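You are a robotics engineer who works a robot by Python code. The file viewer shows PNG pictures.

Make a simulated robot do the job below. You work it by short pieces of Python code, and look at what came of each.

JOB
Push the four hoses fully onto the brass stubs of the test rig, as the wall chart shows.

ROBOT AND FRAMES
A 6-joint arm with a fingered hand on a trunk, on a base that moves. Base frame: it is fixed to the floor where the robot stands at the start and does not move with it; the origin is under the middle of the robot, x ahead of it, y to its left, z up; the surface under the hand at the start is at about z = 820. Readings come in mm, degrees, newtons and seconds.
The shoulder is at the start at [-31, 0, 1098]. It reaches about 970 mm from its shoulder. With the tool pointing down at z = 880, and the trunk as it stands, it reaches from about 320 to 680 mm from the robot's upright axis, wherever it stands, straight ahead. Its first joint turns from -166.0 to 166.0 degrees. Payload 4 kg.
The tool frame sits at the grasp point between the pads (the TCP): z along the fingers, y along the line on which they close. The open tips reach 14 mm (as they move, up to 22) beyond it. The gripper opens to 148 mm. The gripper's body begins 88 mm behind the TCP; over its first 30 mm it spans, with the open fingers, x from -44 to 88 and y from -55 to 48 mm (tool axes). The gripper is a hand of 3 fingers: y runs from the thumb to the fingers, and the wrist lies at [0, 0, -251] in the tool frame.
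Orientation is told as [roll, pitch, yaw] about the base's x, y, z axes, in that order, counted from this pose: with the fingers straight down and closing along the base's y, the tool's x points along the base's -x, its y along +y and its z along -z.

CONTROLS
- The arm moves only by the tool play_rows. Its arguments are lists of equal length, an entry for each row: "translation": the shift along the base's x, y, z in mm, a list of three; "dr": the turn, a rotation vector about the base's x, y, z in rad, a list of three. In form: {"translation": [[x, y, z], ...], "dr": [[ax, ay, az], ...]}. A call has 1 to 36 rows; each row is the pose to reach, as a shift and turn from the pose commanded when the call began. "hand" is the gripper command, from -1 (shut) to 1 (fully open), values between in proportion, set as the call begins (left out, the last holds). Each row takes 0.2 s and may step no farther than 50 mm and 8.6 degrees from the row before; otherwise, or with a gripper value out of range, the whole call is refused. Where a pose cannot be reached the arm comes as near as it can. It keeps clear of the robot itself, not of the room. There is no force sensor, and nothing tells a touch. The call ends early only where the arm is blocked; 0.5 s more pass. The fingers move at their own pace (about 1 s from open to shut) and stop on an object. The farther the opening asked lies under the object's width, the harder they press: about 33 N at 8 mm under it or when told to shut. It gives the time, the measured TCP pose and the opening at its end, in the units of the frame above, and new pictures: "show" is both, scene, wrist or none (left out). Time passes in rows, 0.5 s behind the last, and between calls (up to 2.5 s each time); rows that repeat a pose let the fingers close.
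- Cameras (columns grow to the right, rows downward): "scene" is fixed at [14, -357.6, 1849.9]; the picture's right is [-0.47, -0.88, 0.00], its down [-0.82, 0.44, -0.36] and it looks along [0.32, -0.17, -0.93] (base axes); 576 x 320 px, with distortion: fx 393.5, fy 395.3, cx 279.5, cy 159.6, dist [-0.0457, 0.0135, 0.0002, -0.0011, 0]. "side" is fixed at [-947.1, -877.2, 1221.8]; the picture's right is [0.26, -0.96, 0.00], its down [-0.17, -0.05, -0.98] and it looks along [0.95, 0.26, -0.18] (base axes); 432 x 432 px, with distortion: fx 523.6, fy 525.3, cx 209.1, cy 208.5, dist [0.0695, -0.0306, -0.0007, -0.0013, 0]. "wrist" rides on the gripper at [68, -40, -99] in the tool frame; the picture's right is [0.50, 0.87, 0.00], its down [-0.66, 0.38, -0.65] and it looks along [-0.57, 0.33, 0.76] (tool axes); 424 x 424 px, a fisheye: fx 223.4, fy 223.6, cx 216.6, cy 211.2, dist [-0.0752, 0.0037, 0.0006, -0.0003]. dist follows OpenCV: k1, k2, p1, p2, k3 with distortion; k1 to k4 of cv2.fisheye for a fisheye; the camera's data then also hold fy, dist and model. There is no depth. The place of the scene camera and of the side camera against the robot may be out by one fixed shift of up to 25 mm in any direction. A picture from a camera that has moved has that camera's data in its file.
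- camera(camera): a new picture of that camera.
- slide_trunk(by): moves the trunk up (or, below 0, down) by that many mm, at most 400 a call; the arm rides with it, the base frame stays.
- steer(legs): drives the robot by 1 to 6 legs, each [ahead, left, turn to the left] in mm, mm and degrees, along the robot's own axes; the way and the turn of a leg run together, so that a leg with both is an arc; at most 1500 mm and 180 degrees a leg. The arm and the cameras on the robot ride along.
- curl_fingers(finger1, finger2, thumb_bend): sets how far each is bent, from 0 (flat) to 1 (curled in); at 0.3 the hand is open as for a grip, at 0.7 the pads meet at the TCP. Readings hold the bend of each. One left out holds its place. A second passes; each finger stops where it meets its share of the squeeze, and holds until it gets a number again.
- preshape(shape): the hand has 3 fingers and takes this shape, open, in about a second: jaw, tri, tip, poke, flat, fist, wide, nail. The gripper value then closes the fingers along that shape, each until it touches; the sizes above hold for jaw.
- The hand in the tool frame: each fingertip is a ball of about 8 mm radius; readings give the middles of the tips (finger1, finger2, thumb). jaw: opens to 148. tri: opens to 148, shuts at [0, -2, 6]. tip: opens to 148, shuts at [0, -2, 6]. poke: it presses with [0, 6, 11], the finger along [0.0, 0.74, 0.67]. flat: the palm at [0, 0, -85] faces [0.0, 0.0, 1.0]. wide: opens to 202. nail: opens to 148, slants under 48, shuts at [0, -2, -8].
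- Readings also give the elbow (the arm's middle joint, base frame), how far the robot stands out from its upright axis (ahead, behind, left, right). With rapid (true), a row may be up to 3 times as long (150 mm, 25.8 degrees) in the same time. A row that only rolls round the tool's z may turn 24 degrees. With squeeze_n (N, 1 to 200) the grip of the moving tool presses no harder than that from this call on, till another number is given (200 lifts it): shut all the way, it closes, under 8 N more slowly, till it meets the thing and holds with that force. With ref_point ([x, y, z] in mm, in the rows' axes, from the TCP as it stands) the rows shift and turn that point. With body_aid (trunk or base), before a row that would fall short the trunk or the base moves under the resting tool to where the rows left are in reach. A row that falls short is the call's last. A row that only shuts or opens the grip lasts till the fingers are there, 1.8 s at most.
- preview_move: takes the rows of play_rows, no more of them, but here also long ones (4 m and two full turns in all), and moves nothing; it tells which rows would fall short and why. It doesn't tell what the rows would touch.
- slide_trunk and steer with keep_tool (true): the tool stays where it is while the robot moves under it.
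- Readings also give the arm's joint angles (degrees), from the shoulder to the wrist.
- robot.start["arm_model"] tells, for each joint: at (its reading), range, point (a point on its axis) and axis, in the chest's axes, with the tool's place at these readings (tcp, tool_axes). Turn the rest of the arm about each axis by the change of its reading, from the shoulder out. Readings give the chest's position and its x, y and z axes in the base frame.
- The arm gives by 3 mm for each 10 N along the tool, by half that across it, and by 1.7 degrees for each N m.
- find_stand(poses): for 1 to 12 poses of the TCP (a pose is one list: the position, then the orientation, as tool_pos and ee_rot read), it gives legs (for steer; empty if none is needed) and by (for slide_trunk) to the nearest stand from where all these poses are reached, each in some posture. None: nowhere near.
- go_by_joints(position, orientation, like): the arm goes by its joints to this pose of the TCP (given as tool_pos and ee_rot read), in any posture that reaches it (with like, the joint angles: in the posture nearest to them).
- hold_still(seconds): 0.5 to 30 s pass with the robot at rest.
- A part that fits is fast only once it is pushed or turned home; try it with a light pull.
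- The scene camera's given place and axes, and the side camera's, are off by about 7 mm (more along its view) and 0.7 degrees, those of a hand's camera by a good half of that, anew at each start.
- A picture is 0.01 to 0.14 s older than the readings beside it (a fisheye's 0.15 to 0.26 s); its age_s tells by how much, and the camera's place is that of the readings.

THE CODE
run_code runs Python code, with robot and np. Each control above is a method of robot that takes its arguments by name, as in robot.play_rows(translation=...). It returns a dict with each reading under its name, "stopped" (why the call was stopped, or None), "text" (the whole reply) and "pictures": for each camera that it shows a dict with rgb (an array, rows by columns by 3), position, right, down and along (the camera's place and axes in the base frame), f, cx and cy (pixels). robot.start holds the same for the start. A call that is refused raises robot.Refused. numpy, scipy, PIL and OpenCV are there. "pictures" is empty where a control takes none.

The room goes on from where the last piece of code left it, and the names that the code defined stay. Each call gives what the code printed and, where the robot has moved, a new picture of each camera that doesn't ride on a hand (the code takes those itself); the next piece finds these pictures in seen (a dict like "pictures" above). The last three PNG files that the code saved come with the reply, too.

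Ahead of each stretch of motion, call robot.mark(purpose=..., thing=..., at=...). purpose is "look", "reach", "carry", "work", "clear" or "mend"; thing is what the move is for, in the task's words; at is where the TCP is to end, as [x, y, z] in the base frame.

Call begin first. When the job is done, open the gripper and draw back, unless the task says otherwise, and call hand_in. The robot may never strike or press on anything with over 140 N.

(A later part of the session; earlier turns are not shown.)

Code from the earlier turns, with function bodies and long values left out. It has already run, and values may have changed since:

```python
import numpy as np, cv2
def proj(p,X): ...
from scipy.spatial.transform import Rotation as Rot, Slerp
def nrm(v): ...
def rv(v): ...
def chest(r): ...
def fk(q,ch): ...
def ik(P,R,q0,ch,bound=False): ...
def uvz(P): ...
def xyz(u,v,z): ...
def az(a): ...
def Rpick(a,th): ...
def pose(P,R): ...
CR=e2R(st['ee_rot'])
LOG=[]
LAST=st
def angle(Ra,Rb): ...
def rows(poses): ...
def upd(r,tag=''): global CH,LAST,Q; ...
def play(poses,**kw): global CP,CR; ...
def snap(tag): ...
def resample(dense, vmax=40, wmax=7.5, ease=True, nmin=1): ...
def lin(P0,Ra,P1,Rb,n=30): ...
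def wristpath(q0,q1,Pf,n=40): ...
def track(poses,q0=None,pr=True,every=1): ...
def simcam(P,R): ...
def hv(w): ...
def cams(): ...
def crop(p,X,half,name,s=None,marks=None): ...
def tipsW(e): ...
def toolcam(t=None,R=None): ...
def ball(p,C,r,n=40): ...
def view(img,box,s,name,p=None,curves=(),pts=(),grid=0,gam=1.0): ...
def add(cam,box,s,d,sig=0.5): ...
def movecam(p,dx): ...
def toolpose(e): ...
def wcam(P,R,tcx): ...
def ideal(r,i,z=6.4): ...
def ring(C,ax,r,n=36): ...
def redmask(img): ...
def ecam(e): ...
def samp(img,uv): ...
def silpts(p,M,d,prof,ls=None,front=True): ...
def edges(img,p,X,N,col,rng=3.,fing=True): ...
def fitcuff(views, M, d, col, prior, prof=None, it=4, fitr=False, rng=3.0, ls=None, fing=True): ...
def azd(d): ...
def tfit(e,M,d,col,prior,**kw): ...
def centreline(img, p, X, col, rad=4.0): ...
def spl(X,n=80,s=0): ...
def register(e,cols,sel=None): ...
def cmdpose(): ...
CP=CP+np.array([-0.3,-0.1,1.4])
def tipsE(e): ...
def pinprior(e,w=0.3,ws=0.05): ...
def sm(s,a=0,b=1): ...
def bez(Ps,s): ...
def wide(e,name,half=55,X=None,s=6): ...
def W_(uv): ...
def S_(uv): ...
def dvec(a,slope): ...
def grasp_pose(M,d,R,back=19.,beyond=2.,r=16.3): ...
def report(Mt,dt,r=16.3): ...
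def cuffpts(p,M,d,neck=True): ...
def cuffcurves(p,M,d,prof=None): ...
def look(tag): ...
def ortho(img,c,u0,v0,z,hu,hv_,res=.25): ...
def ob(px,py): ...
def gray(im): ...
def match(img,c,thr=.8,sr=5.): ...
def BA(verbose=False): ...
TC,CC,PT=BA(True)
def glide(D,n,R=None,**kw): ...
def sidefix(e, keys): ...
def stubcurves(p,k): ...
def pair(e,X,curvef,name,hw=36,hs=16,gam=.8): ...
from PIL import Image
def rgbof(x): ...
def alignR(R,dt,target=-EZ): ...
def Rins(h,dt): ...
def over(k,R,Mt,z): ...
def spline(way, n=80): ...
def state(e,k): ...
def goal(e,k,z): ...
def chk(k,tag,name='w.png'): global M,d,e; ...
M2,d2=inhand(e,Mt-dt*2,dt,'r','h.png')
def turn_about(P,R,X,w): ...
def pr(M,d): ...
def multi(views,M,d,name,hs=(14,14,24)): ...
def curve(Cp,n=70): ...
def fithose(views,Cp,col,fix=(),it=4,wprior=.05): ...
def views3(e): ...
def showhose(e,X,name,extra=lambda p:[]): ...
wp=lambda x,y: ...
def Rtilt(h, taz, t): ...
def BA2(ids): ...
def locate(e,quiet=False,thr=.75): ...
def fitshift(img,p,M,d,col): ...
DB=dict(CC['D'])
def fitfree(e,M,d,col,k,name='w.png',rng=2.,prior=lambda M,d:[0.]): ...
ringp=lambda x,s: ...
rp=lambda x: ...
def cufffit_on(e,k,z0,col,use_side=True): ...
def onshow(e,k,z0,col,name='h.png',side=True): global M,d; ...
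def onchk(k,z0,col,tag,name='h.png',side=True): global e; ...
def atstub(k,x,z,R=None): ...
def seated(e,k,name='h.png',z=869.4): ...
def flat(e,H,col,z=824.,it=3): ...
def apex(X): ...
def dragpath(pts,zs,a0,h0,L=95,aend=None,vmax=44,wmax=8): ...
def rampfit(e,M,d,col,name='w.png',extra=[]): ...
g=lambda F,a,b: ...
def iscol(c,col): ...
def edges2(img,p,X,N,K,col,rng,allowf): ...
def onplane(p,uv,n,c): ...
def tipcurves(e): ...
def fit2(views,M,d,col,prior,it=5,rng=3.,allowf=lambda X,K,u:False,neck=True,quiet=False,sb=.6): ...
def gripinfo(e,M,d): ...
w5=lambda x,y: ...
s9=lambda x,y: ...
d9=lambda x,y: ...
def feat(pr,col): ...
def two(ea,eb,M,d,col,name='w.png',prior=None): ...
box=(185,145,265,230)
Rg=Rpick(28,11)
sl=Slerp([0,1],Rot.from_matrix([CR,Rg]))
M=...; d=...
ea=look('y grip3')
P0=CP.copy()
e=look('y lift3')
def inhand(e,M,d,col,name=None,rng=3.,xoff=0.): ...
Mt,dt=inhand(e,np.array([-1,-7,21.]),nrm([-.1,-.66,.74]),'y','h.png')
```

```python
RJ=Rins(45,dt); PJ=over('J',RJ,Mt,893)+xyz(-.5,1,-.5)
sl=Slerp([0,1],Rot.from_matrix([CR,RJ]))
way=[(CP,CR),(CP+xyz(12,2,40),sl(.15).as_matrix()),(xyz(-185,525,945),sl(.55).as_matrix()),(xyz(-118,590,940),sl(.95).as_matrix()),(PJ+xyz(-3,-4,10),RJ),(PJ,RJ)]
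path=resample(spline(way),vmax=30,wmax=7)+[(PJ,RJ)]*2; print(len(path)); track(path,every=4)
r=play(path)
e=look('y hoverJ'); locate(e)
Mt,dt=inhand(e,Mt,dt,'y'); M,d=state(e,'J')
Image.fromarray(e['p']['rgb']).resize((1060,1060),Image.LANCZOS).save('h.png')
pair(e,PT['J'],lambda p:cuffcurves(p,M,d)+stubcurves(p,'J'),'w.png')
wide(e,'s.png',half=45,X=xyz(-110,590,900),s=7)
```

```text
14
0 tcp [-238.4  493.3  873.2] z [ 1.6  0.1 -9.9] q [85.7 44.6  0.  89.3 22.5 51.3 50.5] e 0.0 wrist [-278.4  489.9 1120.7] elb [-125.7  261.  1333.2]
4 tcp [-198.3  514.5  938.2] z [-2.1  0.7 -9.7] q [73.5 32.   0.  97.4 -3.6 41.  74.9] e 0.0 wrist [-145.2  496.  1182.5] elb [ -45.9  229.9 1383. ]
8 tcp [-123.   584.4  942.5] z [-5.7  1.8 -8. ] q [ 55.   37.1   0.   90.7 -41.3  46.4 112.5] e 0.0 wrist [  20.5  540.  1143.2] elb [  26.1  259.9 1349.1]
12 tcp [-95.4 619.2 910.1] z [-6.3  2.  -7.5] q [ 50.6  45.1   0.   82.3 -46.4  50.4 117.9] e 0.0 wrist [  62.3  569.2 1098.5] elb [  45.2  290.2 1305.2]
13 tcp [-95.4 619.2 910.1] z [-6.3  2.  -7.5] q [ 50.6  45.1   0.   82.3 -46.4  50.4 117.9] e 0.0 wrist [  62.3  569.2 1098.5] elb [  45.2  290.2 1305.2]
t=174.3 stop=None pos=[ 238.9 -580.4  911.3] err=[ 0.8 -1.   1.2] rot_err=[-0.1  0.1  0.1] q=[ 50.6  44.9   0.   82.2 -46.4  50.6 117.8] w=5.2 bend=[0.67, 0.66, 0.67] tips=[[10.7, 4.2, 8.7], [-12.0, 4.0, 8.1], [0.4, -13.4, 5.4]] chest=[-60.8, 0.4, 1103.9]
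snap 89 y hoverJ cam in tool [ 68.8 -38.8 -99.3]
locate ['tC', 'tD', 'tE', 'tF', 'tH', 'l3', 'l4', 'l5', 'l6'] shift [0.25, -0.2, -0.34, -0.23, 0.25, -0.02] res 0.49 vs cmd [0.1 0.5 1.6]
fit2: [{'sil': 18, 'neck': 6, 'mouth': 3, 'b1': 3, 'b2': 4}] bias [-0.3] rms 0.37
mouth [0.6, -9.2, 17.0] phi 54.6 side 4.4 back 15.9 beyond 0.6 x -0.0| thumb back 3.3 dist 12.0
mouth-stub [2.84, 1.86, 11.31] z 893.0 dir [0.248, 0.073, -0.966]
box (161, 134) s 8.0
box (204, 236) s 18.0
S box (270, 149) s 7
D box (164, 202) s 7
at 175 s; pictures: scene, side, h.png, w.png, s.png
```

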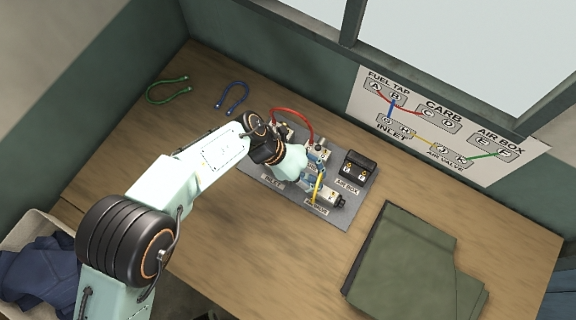

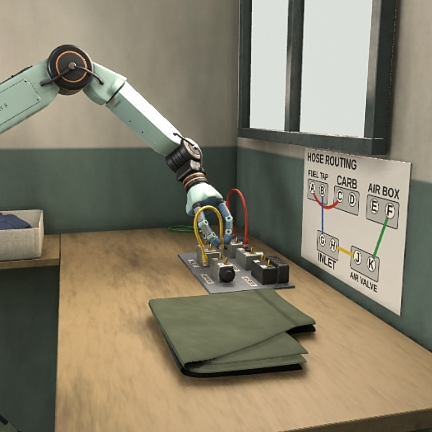

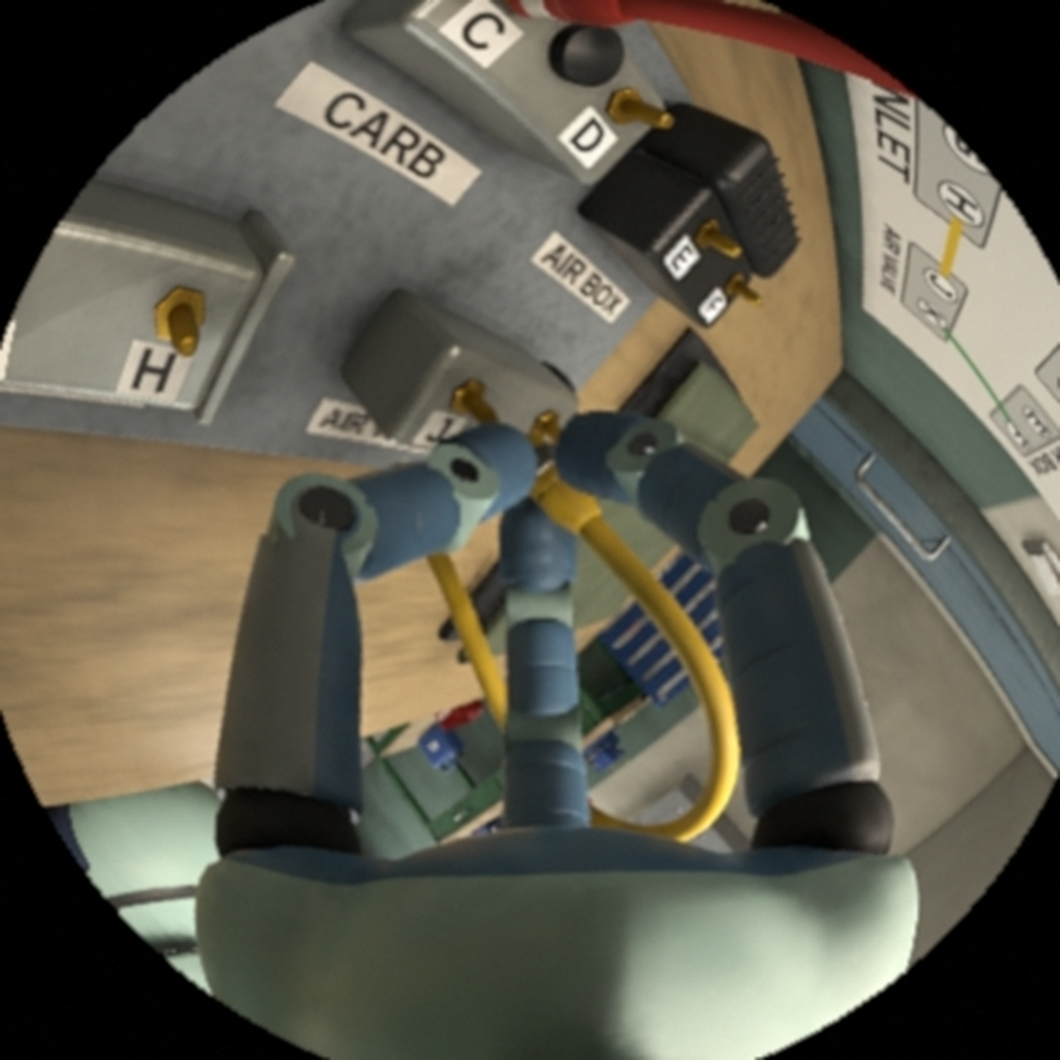

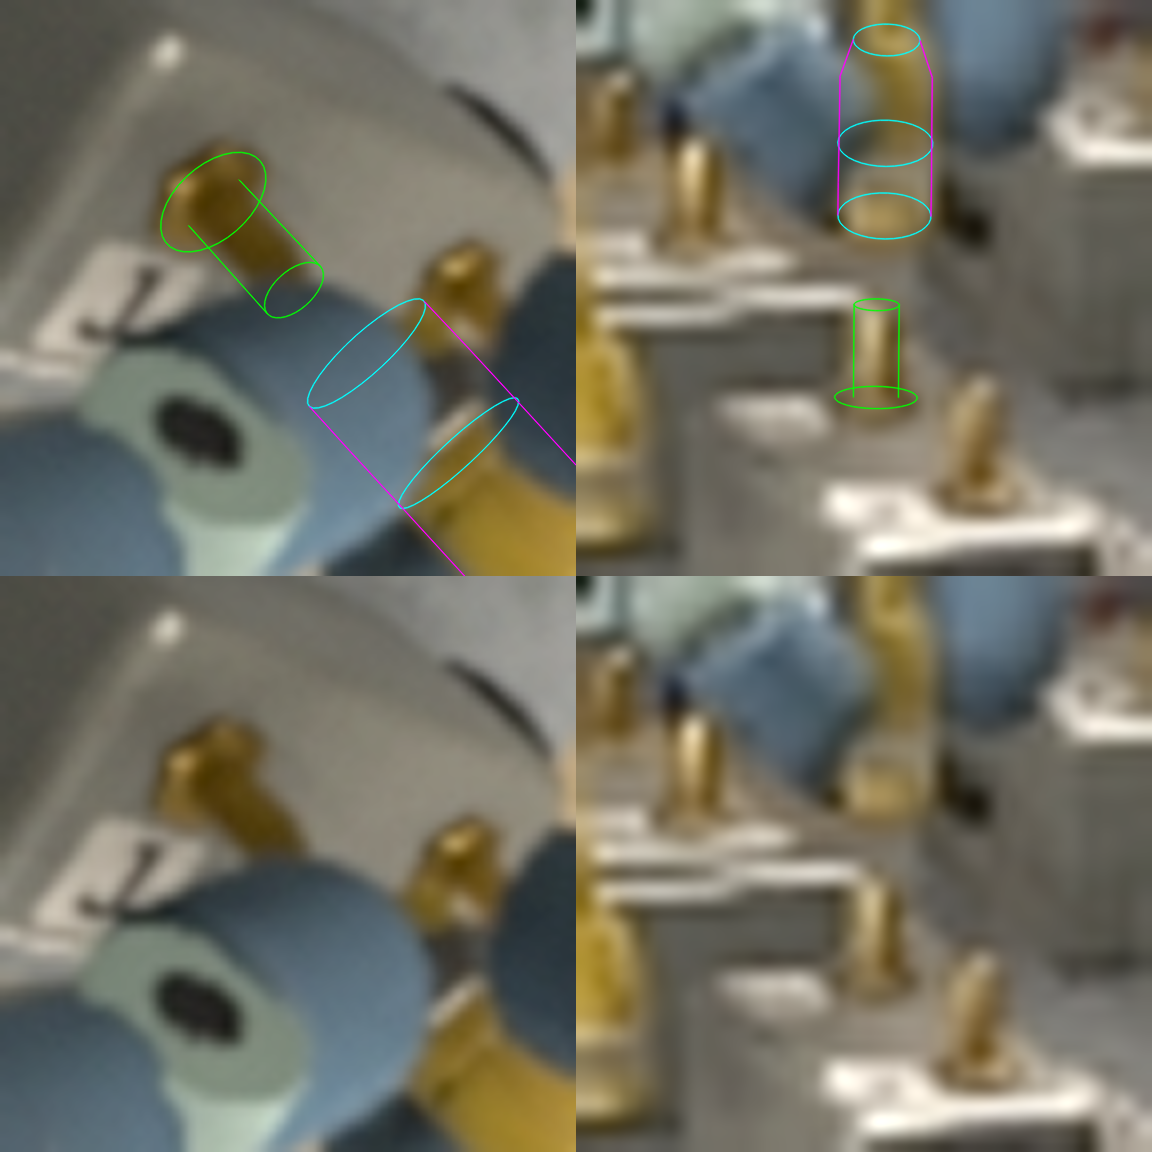

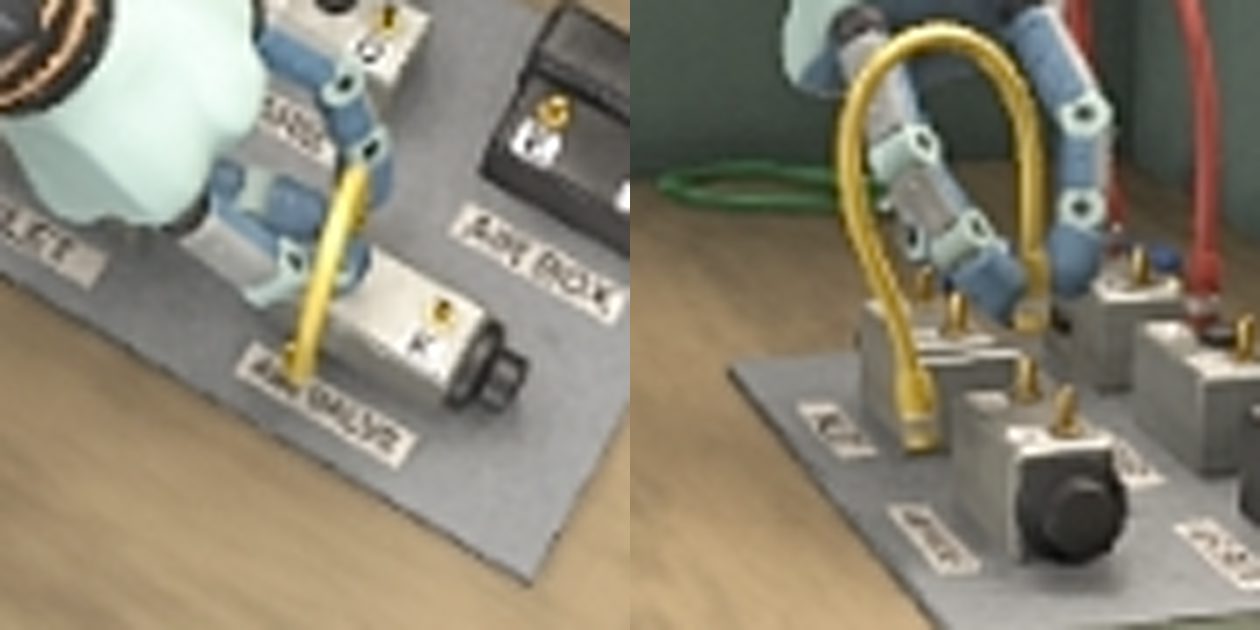

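```python
e=look('y hoverJ2'); locate(e)
print(uvz(e['P']), e['tips'], LAST.keys() if hasattr(LAST,'keys') else None)
Mt0=np.array([-0.4,-5.9,18.2]); ph=np.radians(41.2); dt0=nrm([np.sin(np.radians(-3.2)),-np.sin(ph),np.cos(ph)])
print(Mt,dt,dt0)
M0=e['P']+e['R']@Mt0; d0=e['R']@dt0
print('prior',uvz(M0)-uvz(PT['J']),d0)
M,d=fitfree(e,M0,d0,'y','J')
wide(e,'wd.png',55,M)
Image.fromarray(e['p']['rgb']).resize((1060,1060),Image.BICUBIC).save('full.png')
```

```text
snap 90 y hoverJ2 cam in tool [ 68.8 -38.8 -99.3]
locate ['tC', 'tD', 'tE', 'tF', 'tH', 'l3', 'l4', 'l5', 'l6'] shift [0.22, -0.18, -0.32, -0.23, 0.24, -0.03] res 0.53 vs cmd [0.1 0.5 1.6]
[-95.3 619.7 911.8] [[ 10.7   4.2   8.7]
 [-12.    4.    8.1]
 [  0.4 -13.4   5.4]] dict_keys(['stopped', 'text', 'time', 'tool_pos', 'ee_rot', 'gripper_width', 'shape', 'bend', 'fingertips', 'joint angles', 'elbow', "joints allow a turn about the tool's z of", 'trunk travel left (down, up)', 'robot x, y, heading', 'stands out', 'chest position', 'chest axes', 'pictures'])
[ 0.6 -9.2 17. ] [ 0.1 -0.8  0.6] [-0.1 -0.7  0.8]
prior [-0.5  1.6 12.6] [-0. -0. -1.]
fit2: [{'sil': 17, 'neck': 0, 'mouth': 3, 'b1': 3, 'b2': 4}, {'sil': 0, 'neck': 0, 'mouth': 3, 'b1': 2, 'b2': 8}] bias [-0.3  1.3] rms 0.37
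mouth-stub [ 3.6  2.  11.7] z 893.3 lean of top (u,v) deg [-14.7  -4.2]
S box (262, 127) s 6
D box (166, 192) s 6
at 175 s; pictures: w.png, wd.png, full.png
```

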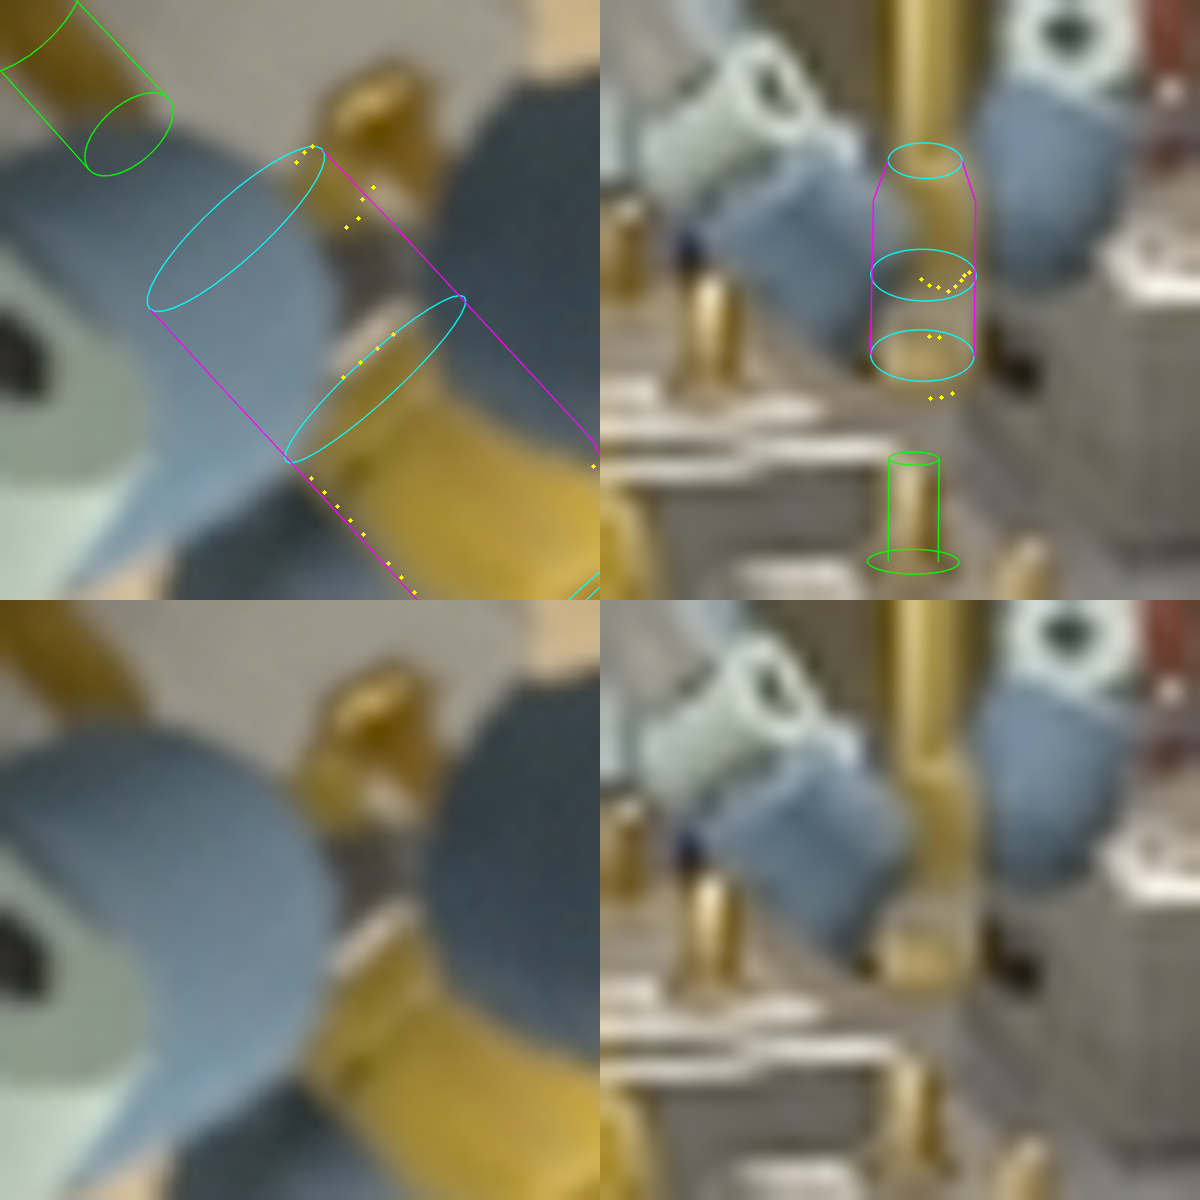

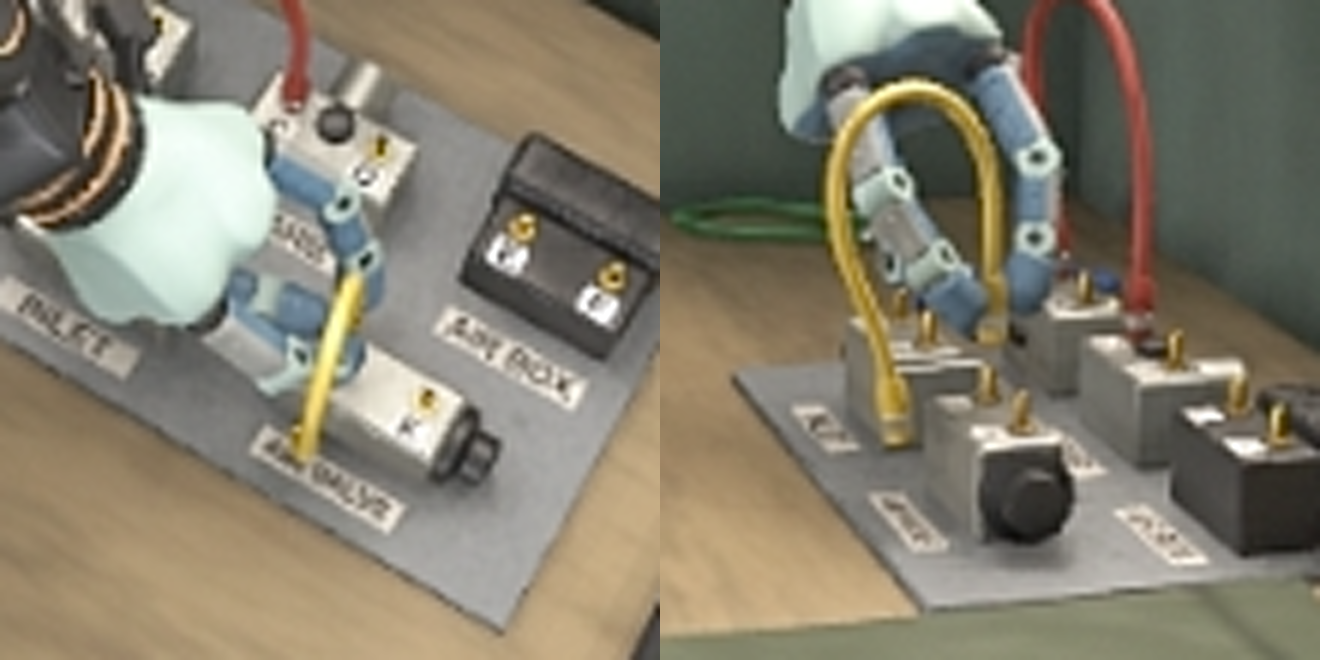

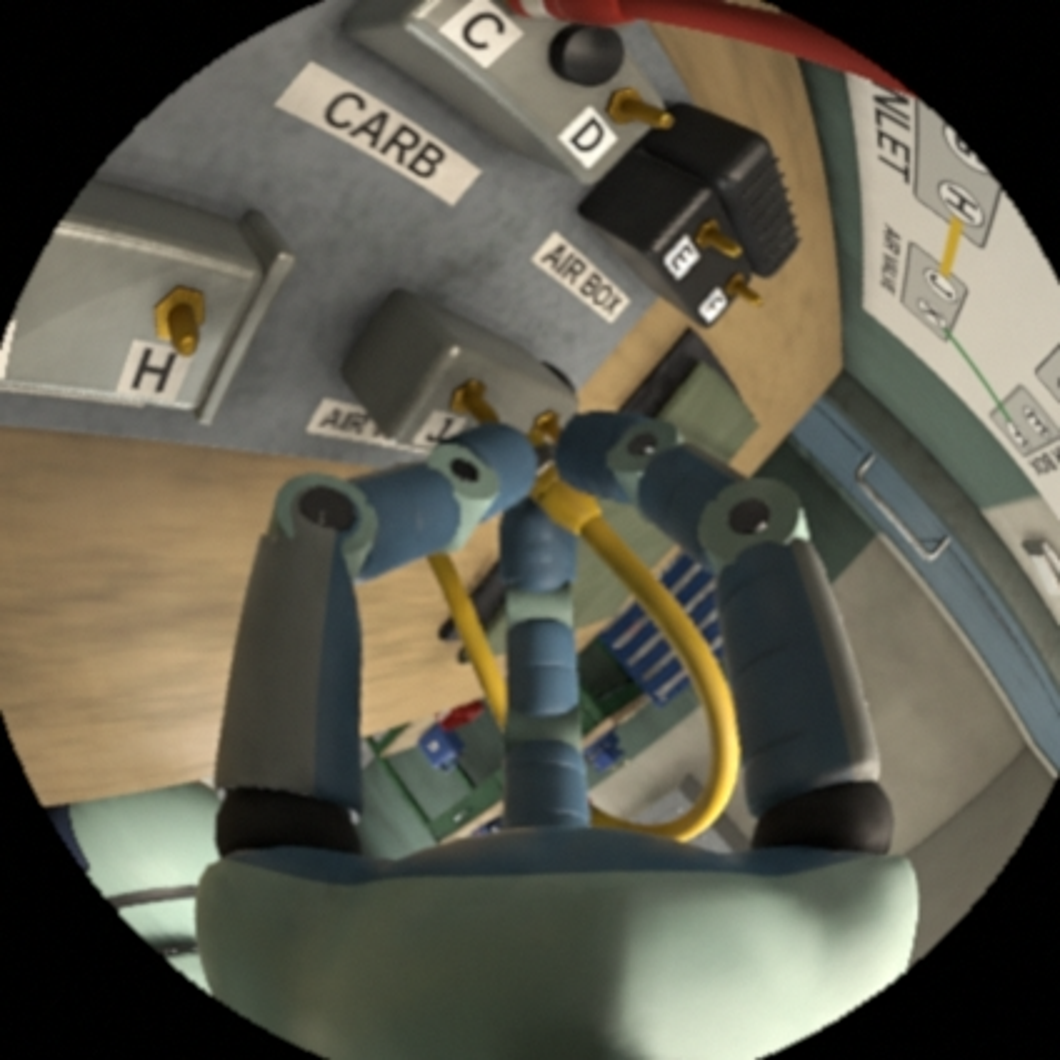

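```python
print([(i,l.get('tag')) for i,l in enumerate(LOG)][-8:])
ims=[]
for l in LOG[-4:]:
    print(l['tag'], l['tips'].round(1).tolist())
    ims.append(view(l['p']['rgb'],(195,160,265,230),8,None,gam=.7))
Image.fromarray(np.vstack([np.hstack(ims[:2]),np.hstack(ims[2:])])).save('w.png')
```

```text
[(83, 'y pre3'), (84, 'y at2'), (85, 'y grip2'), (86, 'y at3'), (87, 'y grip3'), (88, 'y lift3'), (89, 'y hoverJ'), (90, 'y hoverJ2')]
y grip3 [[10.7, 5.0, 6.6], [-12.1, 5.7, 7.8], [0.5, -10.9, 3.8]]
y lift3 [[12.7, 4.7, 8.3], [-11.9, 5.3, 7.5], [-0.3, -10.9, 7.1]]
y hoverJ [[10.7, 4.2, 8.7], [-12.0, 4.0, 8.1], [0.4, -13.4, 5.4]]
y hoverJ2 [[10.7, 4.2, 8.7], [-12.0, 4.0, 8.1], [0.4, -13.4, 5.4]]
at 175 s; pictures: w.png
```

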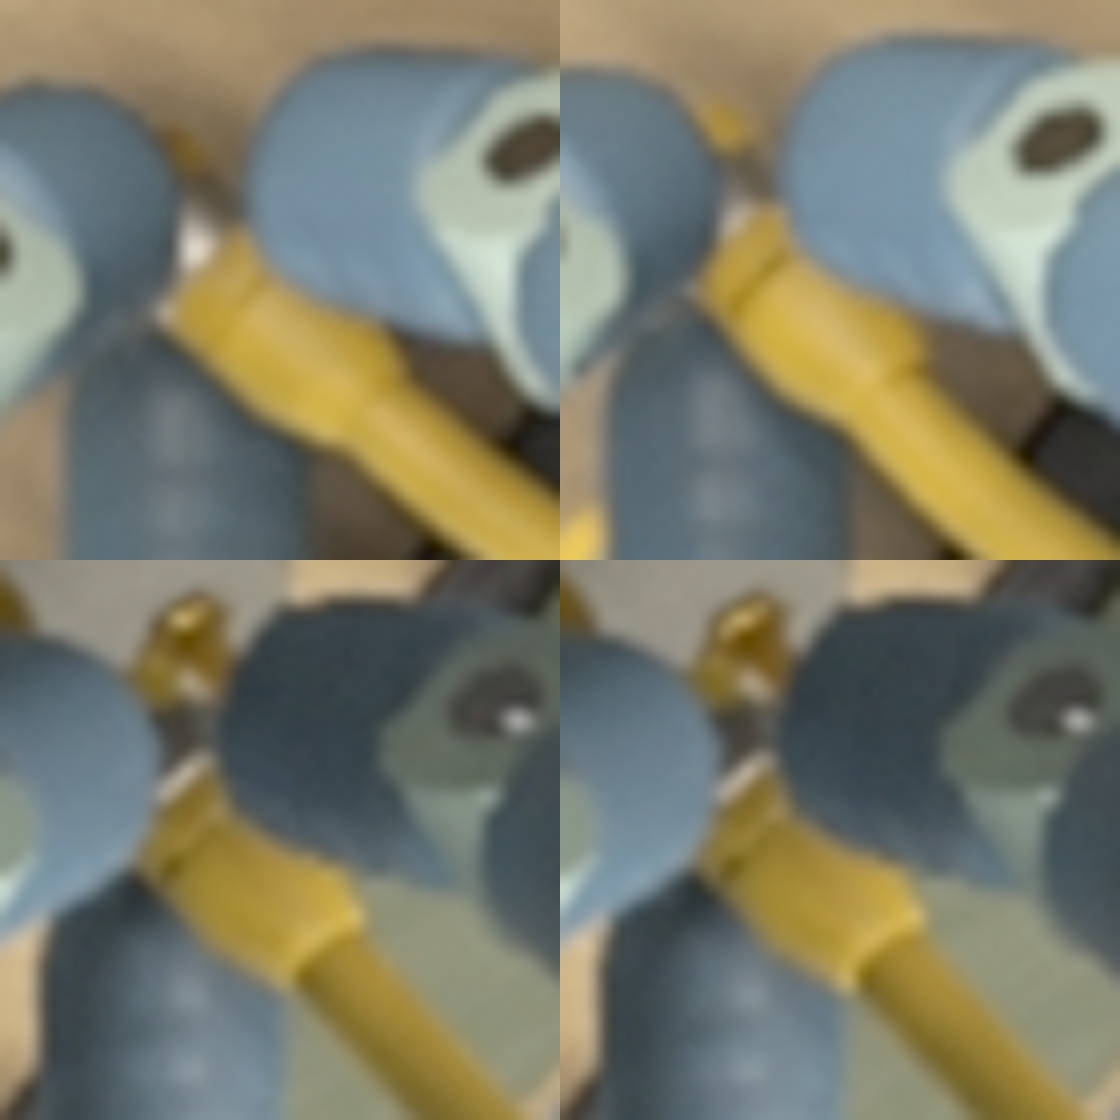

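```python
MA=e['P']+e['R']@Mt0; dA=e['R']@dt0
MB=e['P']+e['R']@Mt; dB=e['R']@dt
def axl(M,d): return np.array([M-d*l for l in np.linspace(0,85,10)])
ims=[]
for k,p in (('S',CC['S']),('D',DB)):
    c=proj(p,MA+[0,0,40]); box=(int(c[0])-28,int(c[1])-28,int(c[0])+28,int(c[1])+28)
    ims.append(np.vstack([view(e[k]['rgb'],box,11,None,p,[axl(MA,dA),axl(MB,dB)],gam=.8),view(e[k]['rgb'],box,11,None,gam=.8)]))
Image.fromarray(np.hstack(ims)).save('w.png')
```

```text
at 175 s; pictures: w.png
```

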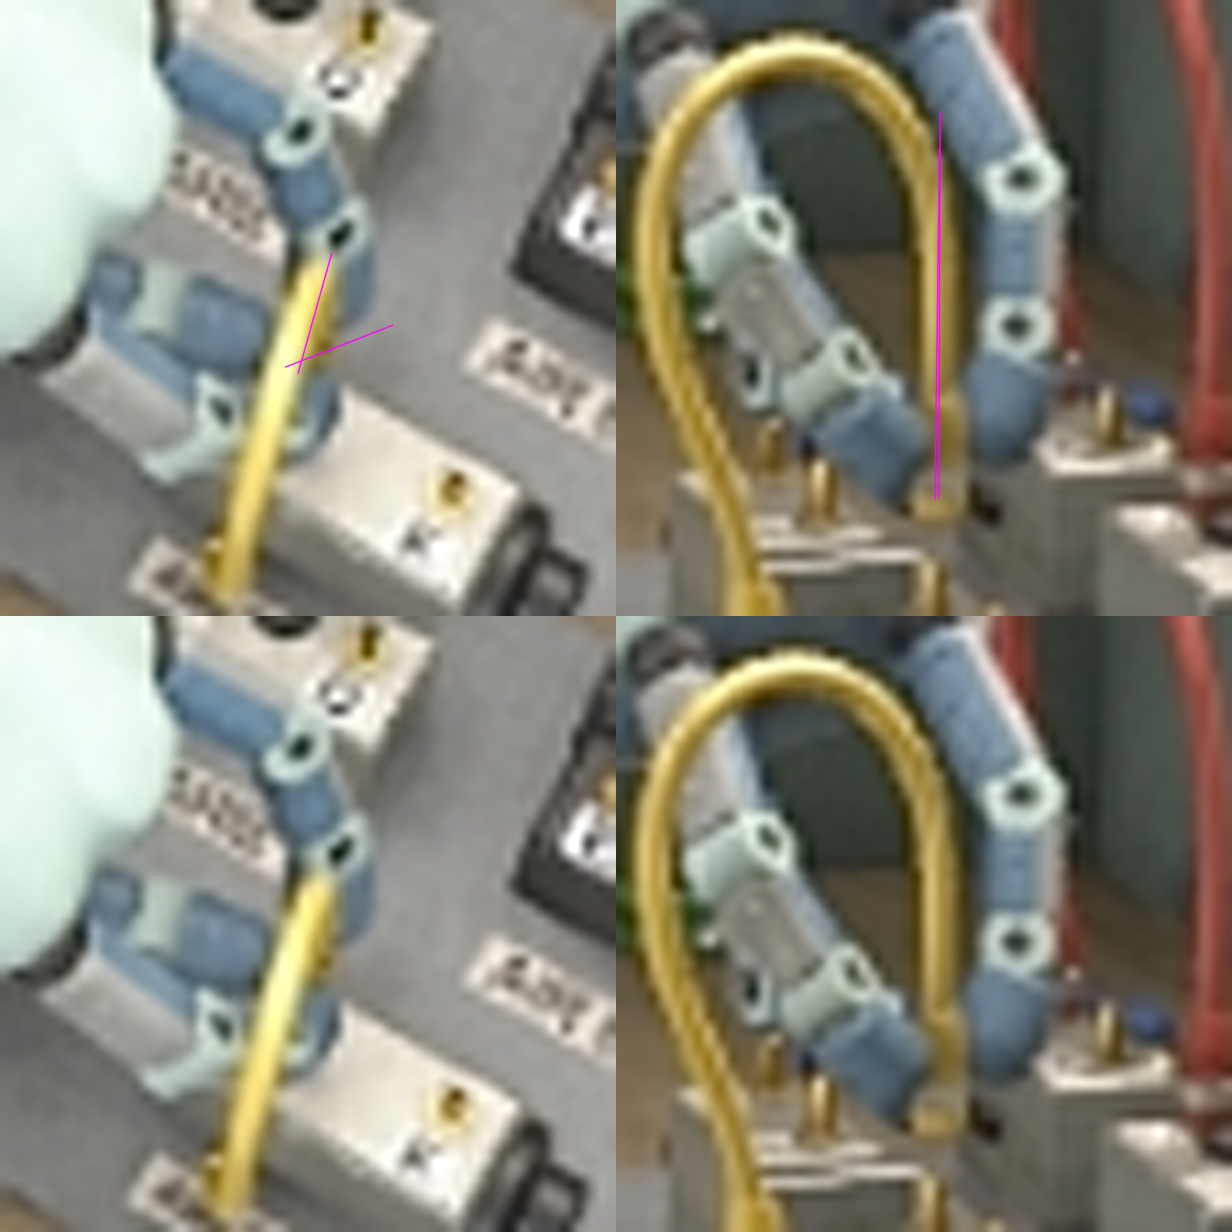

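```python
tipsavg=np.mean([LOG[88]['tips'],LOG[89]['tips'],LOG[87]['tips']],axis=0)
print(tipsavg.round(1))
TW=e['P']+np.mean([LOG[88]['tips'],LOG[89]['tips']],axis=0)@e['R'].T
def dist(T,M,d): q=T-M; return np.linalg.norm(q-d*(q@d))
a12=dvec(12) if len(np.shape(dvec(12)))==1 else None
print(a12)
a12=np.array([np.cos(np.radians(12)),np.sin(np.radians(12)),0])
M,d=fitfree(e,MA,dA,'y','J',prior=lambda M,d:[(d@a12)/.01]*3)
print([round(dist(T,M,d),1) for T in TW], [round(dist(T,MA,dA),1) for T in TW])
M2,d2=fitfree(e,MA,dA,'y','J',name='w2.png',prior=lambda M,d:[(d@a12)/.01]*3+[(dist(TW[0],M,d)-dist(TW[1],M,d))/.7,(dist(TW[2],M,d)-12.5)/.7]*2)
print([round(dist(T,M2,d2),1) for T in TW])
```

```text
[[ 11.4   4.6   7.9]
 [-12.    5.    7.8]
 [  0.2 -11.7   5.4]]
Traceback (most recent call last):
  File "code150", line 5, in <module>
    a12=dvec(12) if len(np.shape(dvec(12)))==1 else None
                                 ~~~~^^^^
TypeError: dvec() missing 1 required positional argument: 'slope'
at 175 s; pictures: none, as the robot has not moved
```

```python
a12=np.array([np.cos(np.radians(12)),np.sin(np.radians(12)),0])
M,d=fitfree(e,MA,dA,'y','J',prior=lambda M,d:[(d@a12)/.01]*3)
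print([round(dist(T,M,d),1) for T in TW], [round(dist(T,MA,dA),1) for T in TW])
M2,d2=fitfree(e,MA,dA,'y','J',name='w2.png',prior=lambda M,d:[(d@a12)/.01]*3+[(dist(TW[0],M,d)-dist(TW[1],M,d))/.7,(dist(TW[2],M,d)-12.5)/.7]*2)
print([round(dist(T,M2,d2),1) for T in TW])
print([(uvz(T)-uvz(PT['J'])).round(1).tolist() for T in TW])
```

```text
fit2: [{'sil': 18, 'neck': 0, 'mouth': 2, 'b1': 2, 'b2': 4}, {'sil': 0, 'neck': 0, 'mouth': 3, 'b1': 2, 'b2': 8}] bias [-0.2  1.1] rms 0.39
mouth-stub [-2.2  0.4 11. ] z 892.7 lean of top (u,v) deg [-0.2 -0. ]
[np.float64(12.9), np.float64(10.8), np.float64(14.1)] [np.float64(11.4), np.float64(12.4), np.float64(12.6)]
fit2: [{'sil': 18, 'neck': 0, 'mouth': 2, 'b1': 4, 'b2': 4}, {'sil': 0, 'neck': 0, 'mouth': 3, 'b1': 2, 'b2': 8}] bias [-0.2  1.3] rms 0.59
mouth-stub [-1.1  0.9 11.3] z 893.0 lean of top (u,v) deg [-0.2 -0.4]
[np.float64(12.2), np.float64(11.5), np.float64(13.0)]
[[0.9, 12.9, 27.4], [-4.5, -10.2, 26.7], [11.7, -1.3, 17.4]]
at 175 s; pictures: w.png, w2.png
```

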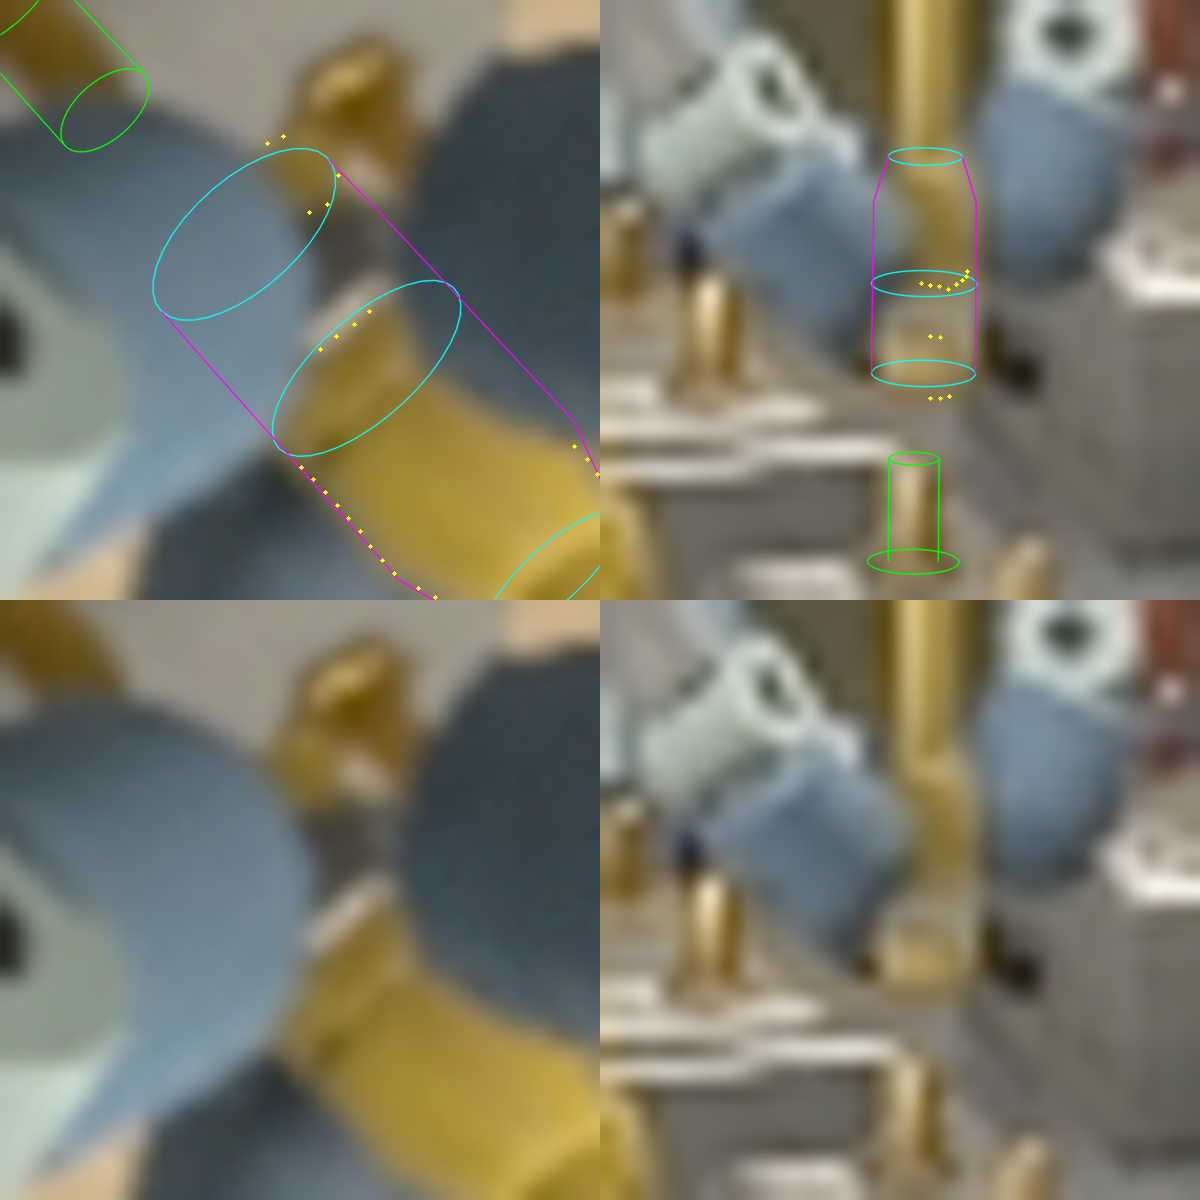

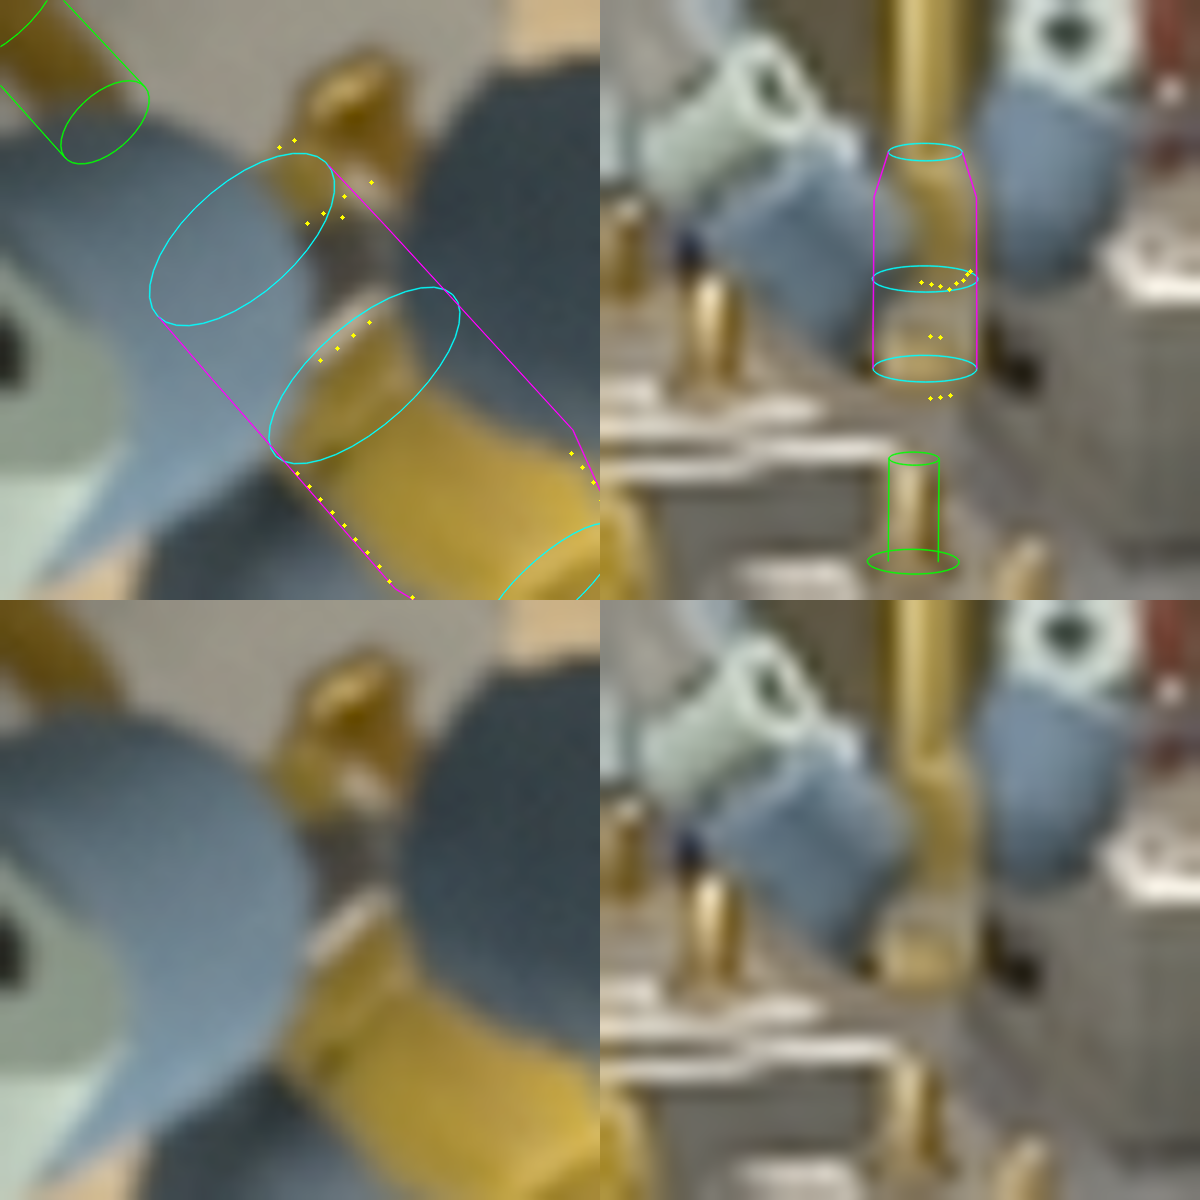

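```python
Mt=e['R'].T@(M2-e['P']); dt=e['R'].T@d2; print(Mt,dt)
D=xyz(1.05,-.95,0)
robot.mark(purpose='work',thing='yellow hose onto stub J',at=(CP+D+[0,0,-15]).tolist())
P0=CP.copy()
r=play([(P0+D*f+[0,0,-z],CR) for f,z in ((.6,3),(1,6.5),(1,9),(1,11),(1,13),(1,15),(1,15),(1,15))])
chk('J','y J1')
print(e['tips'].round(1).tolist())
```

```text
[-1.2 -6.5 19.4] [-0.  -0.7  0.7]
t=176.6 stop=None pos=[ 240.5 -578.2  895.6] err=[ 2.  -0.1  0.5] rot_err=[-0.2  0.2  0.2] q=[ 50.2  46.3   0.   82.4 -47.4  49.7 119.6] w=5.3 bend=[0.67, 0.66, 0.67] tips=[[10.3, 5.3, 7.5], [-12.3, 5.1, 8.7], [0.4, -13.4, 5.4]] chest=[-61.0, 0.6, 1103.9]
snap 91 y J1 cam in tool [ 68.2 -39.  -99. ]
locate ['tC', 'tD', 'tE', 'tF', 'l3', 'l4', 'l5', 'l6'] shift [-0.07, 0.16, 0.3, -0.11, 0.04, -0.05] res 0.35 vs cmd [ 1.3 -0.3  1.5]
toolpose vs cmd [1.2 0.9 1.2]
mouth-stub [1.14, -0.85, -3.89] z 877.8 dir [0.004, 0.008, -1.0]
box (178, 147) s 8.0
box (204, 236) s 18.0
[[10.3, 5.3, 7.5], [-12.3, 5.1, 8.7], [0.4, -13.4, 5.4]]
at 177 s; pictures: scene, side, w.png
```

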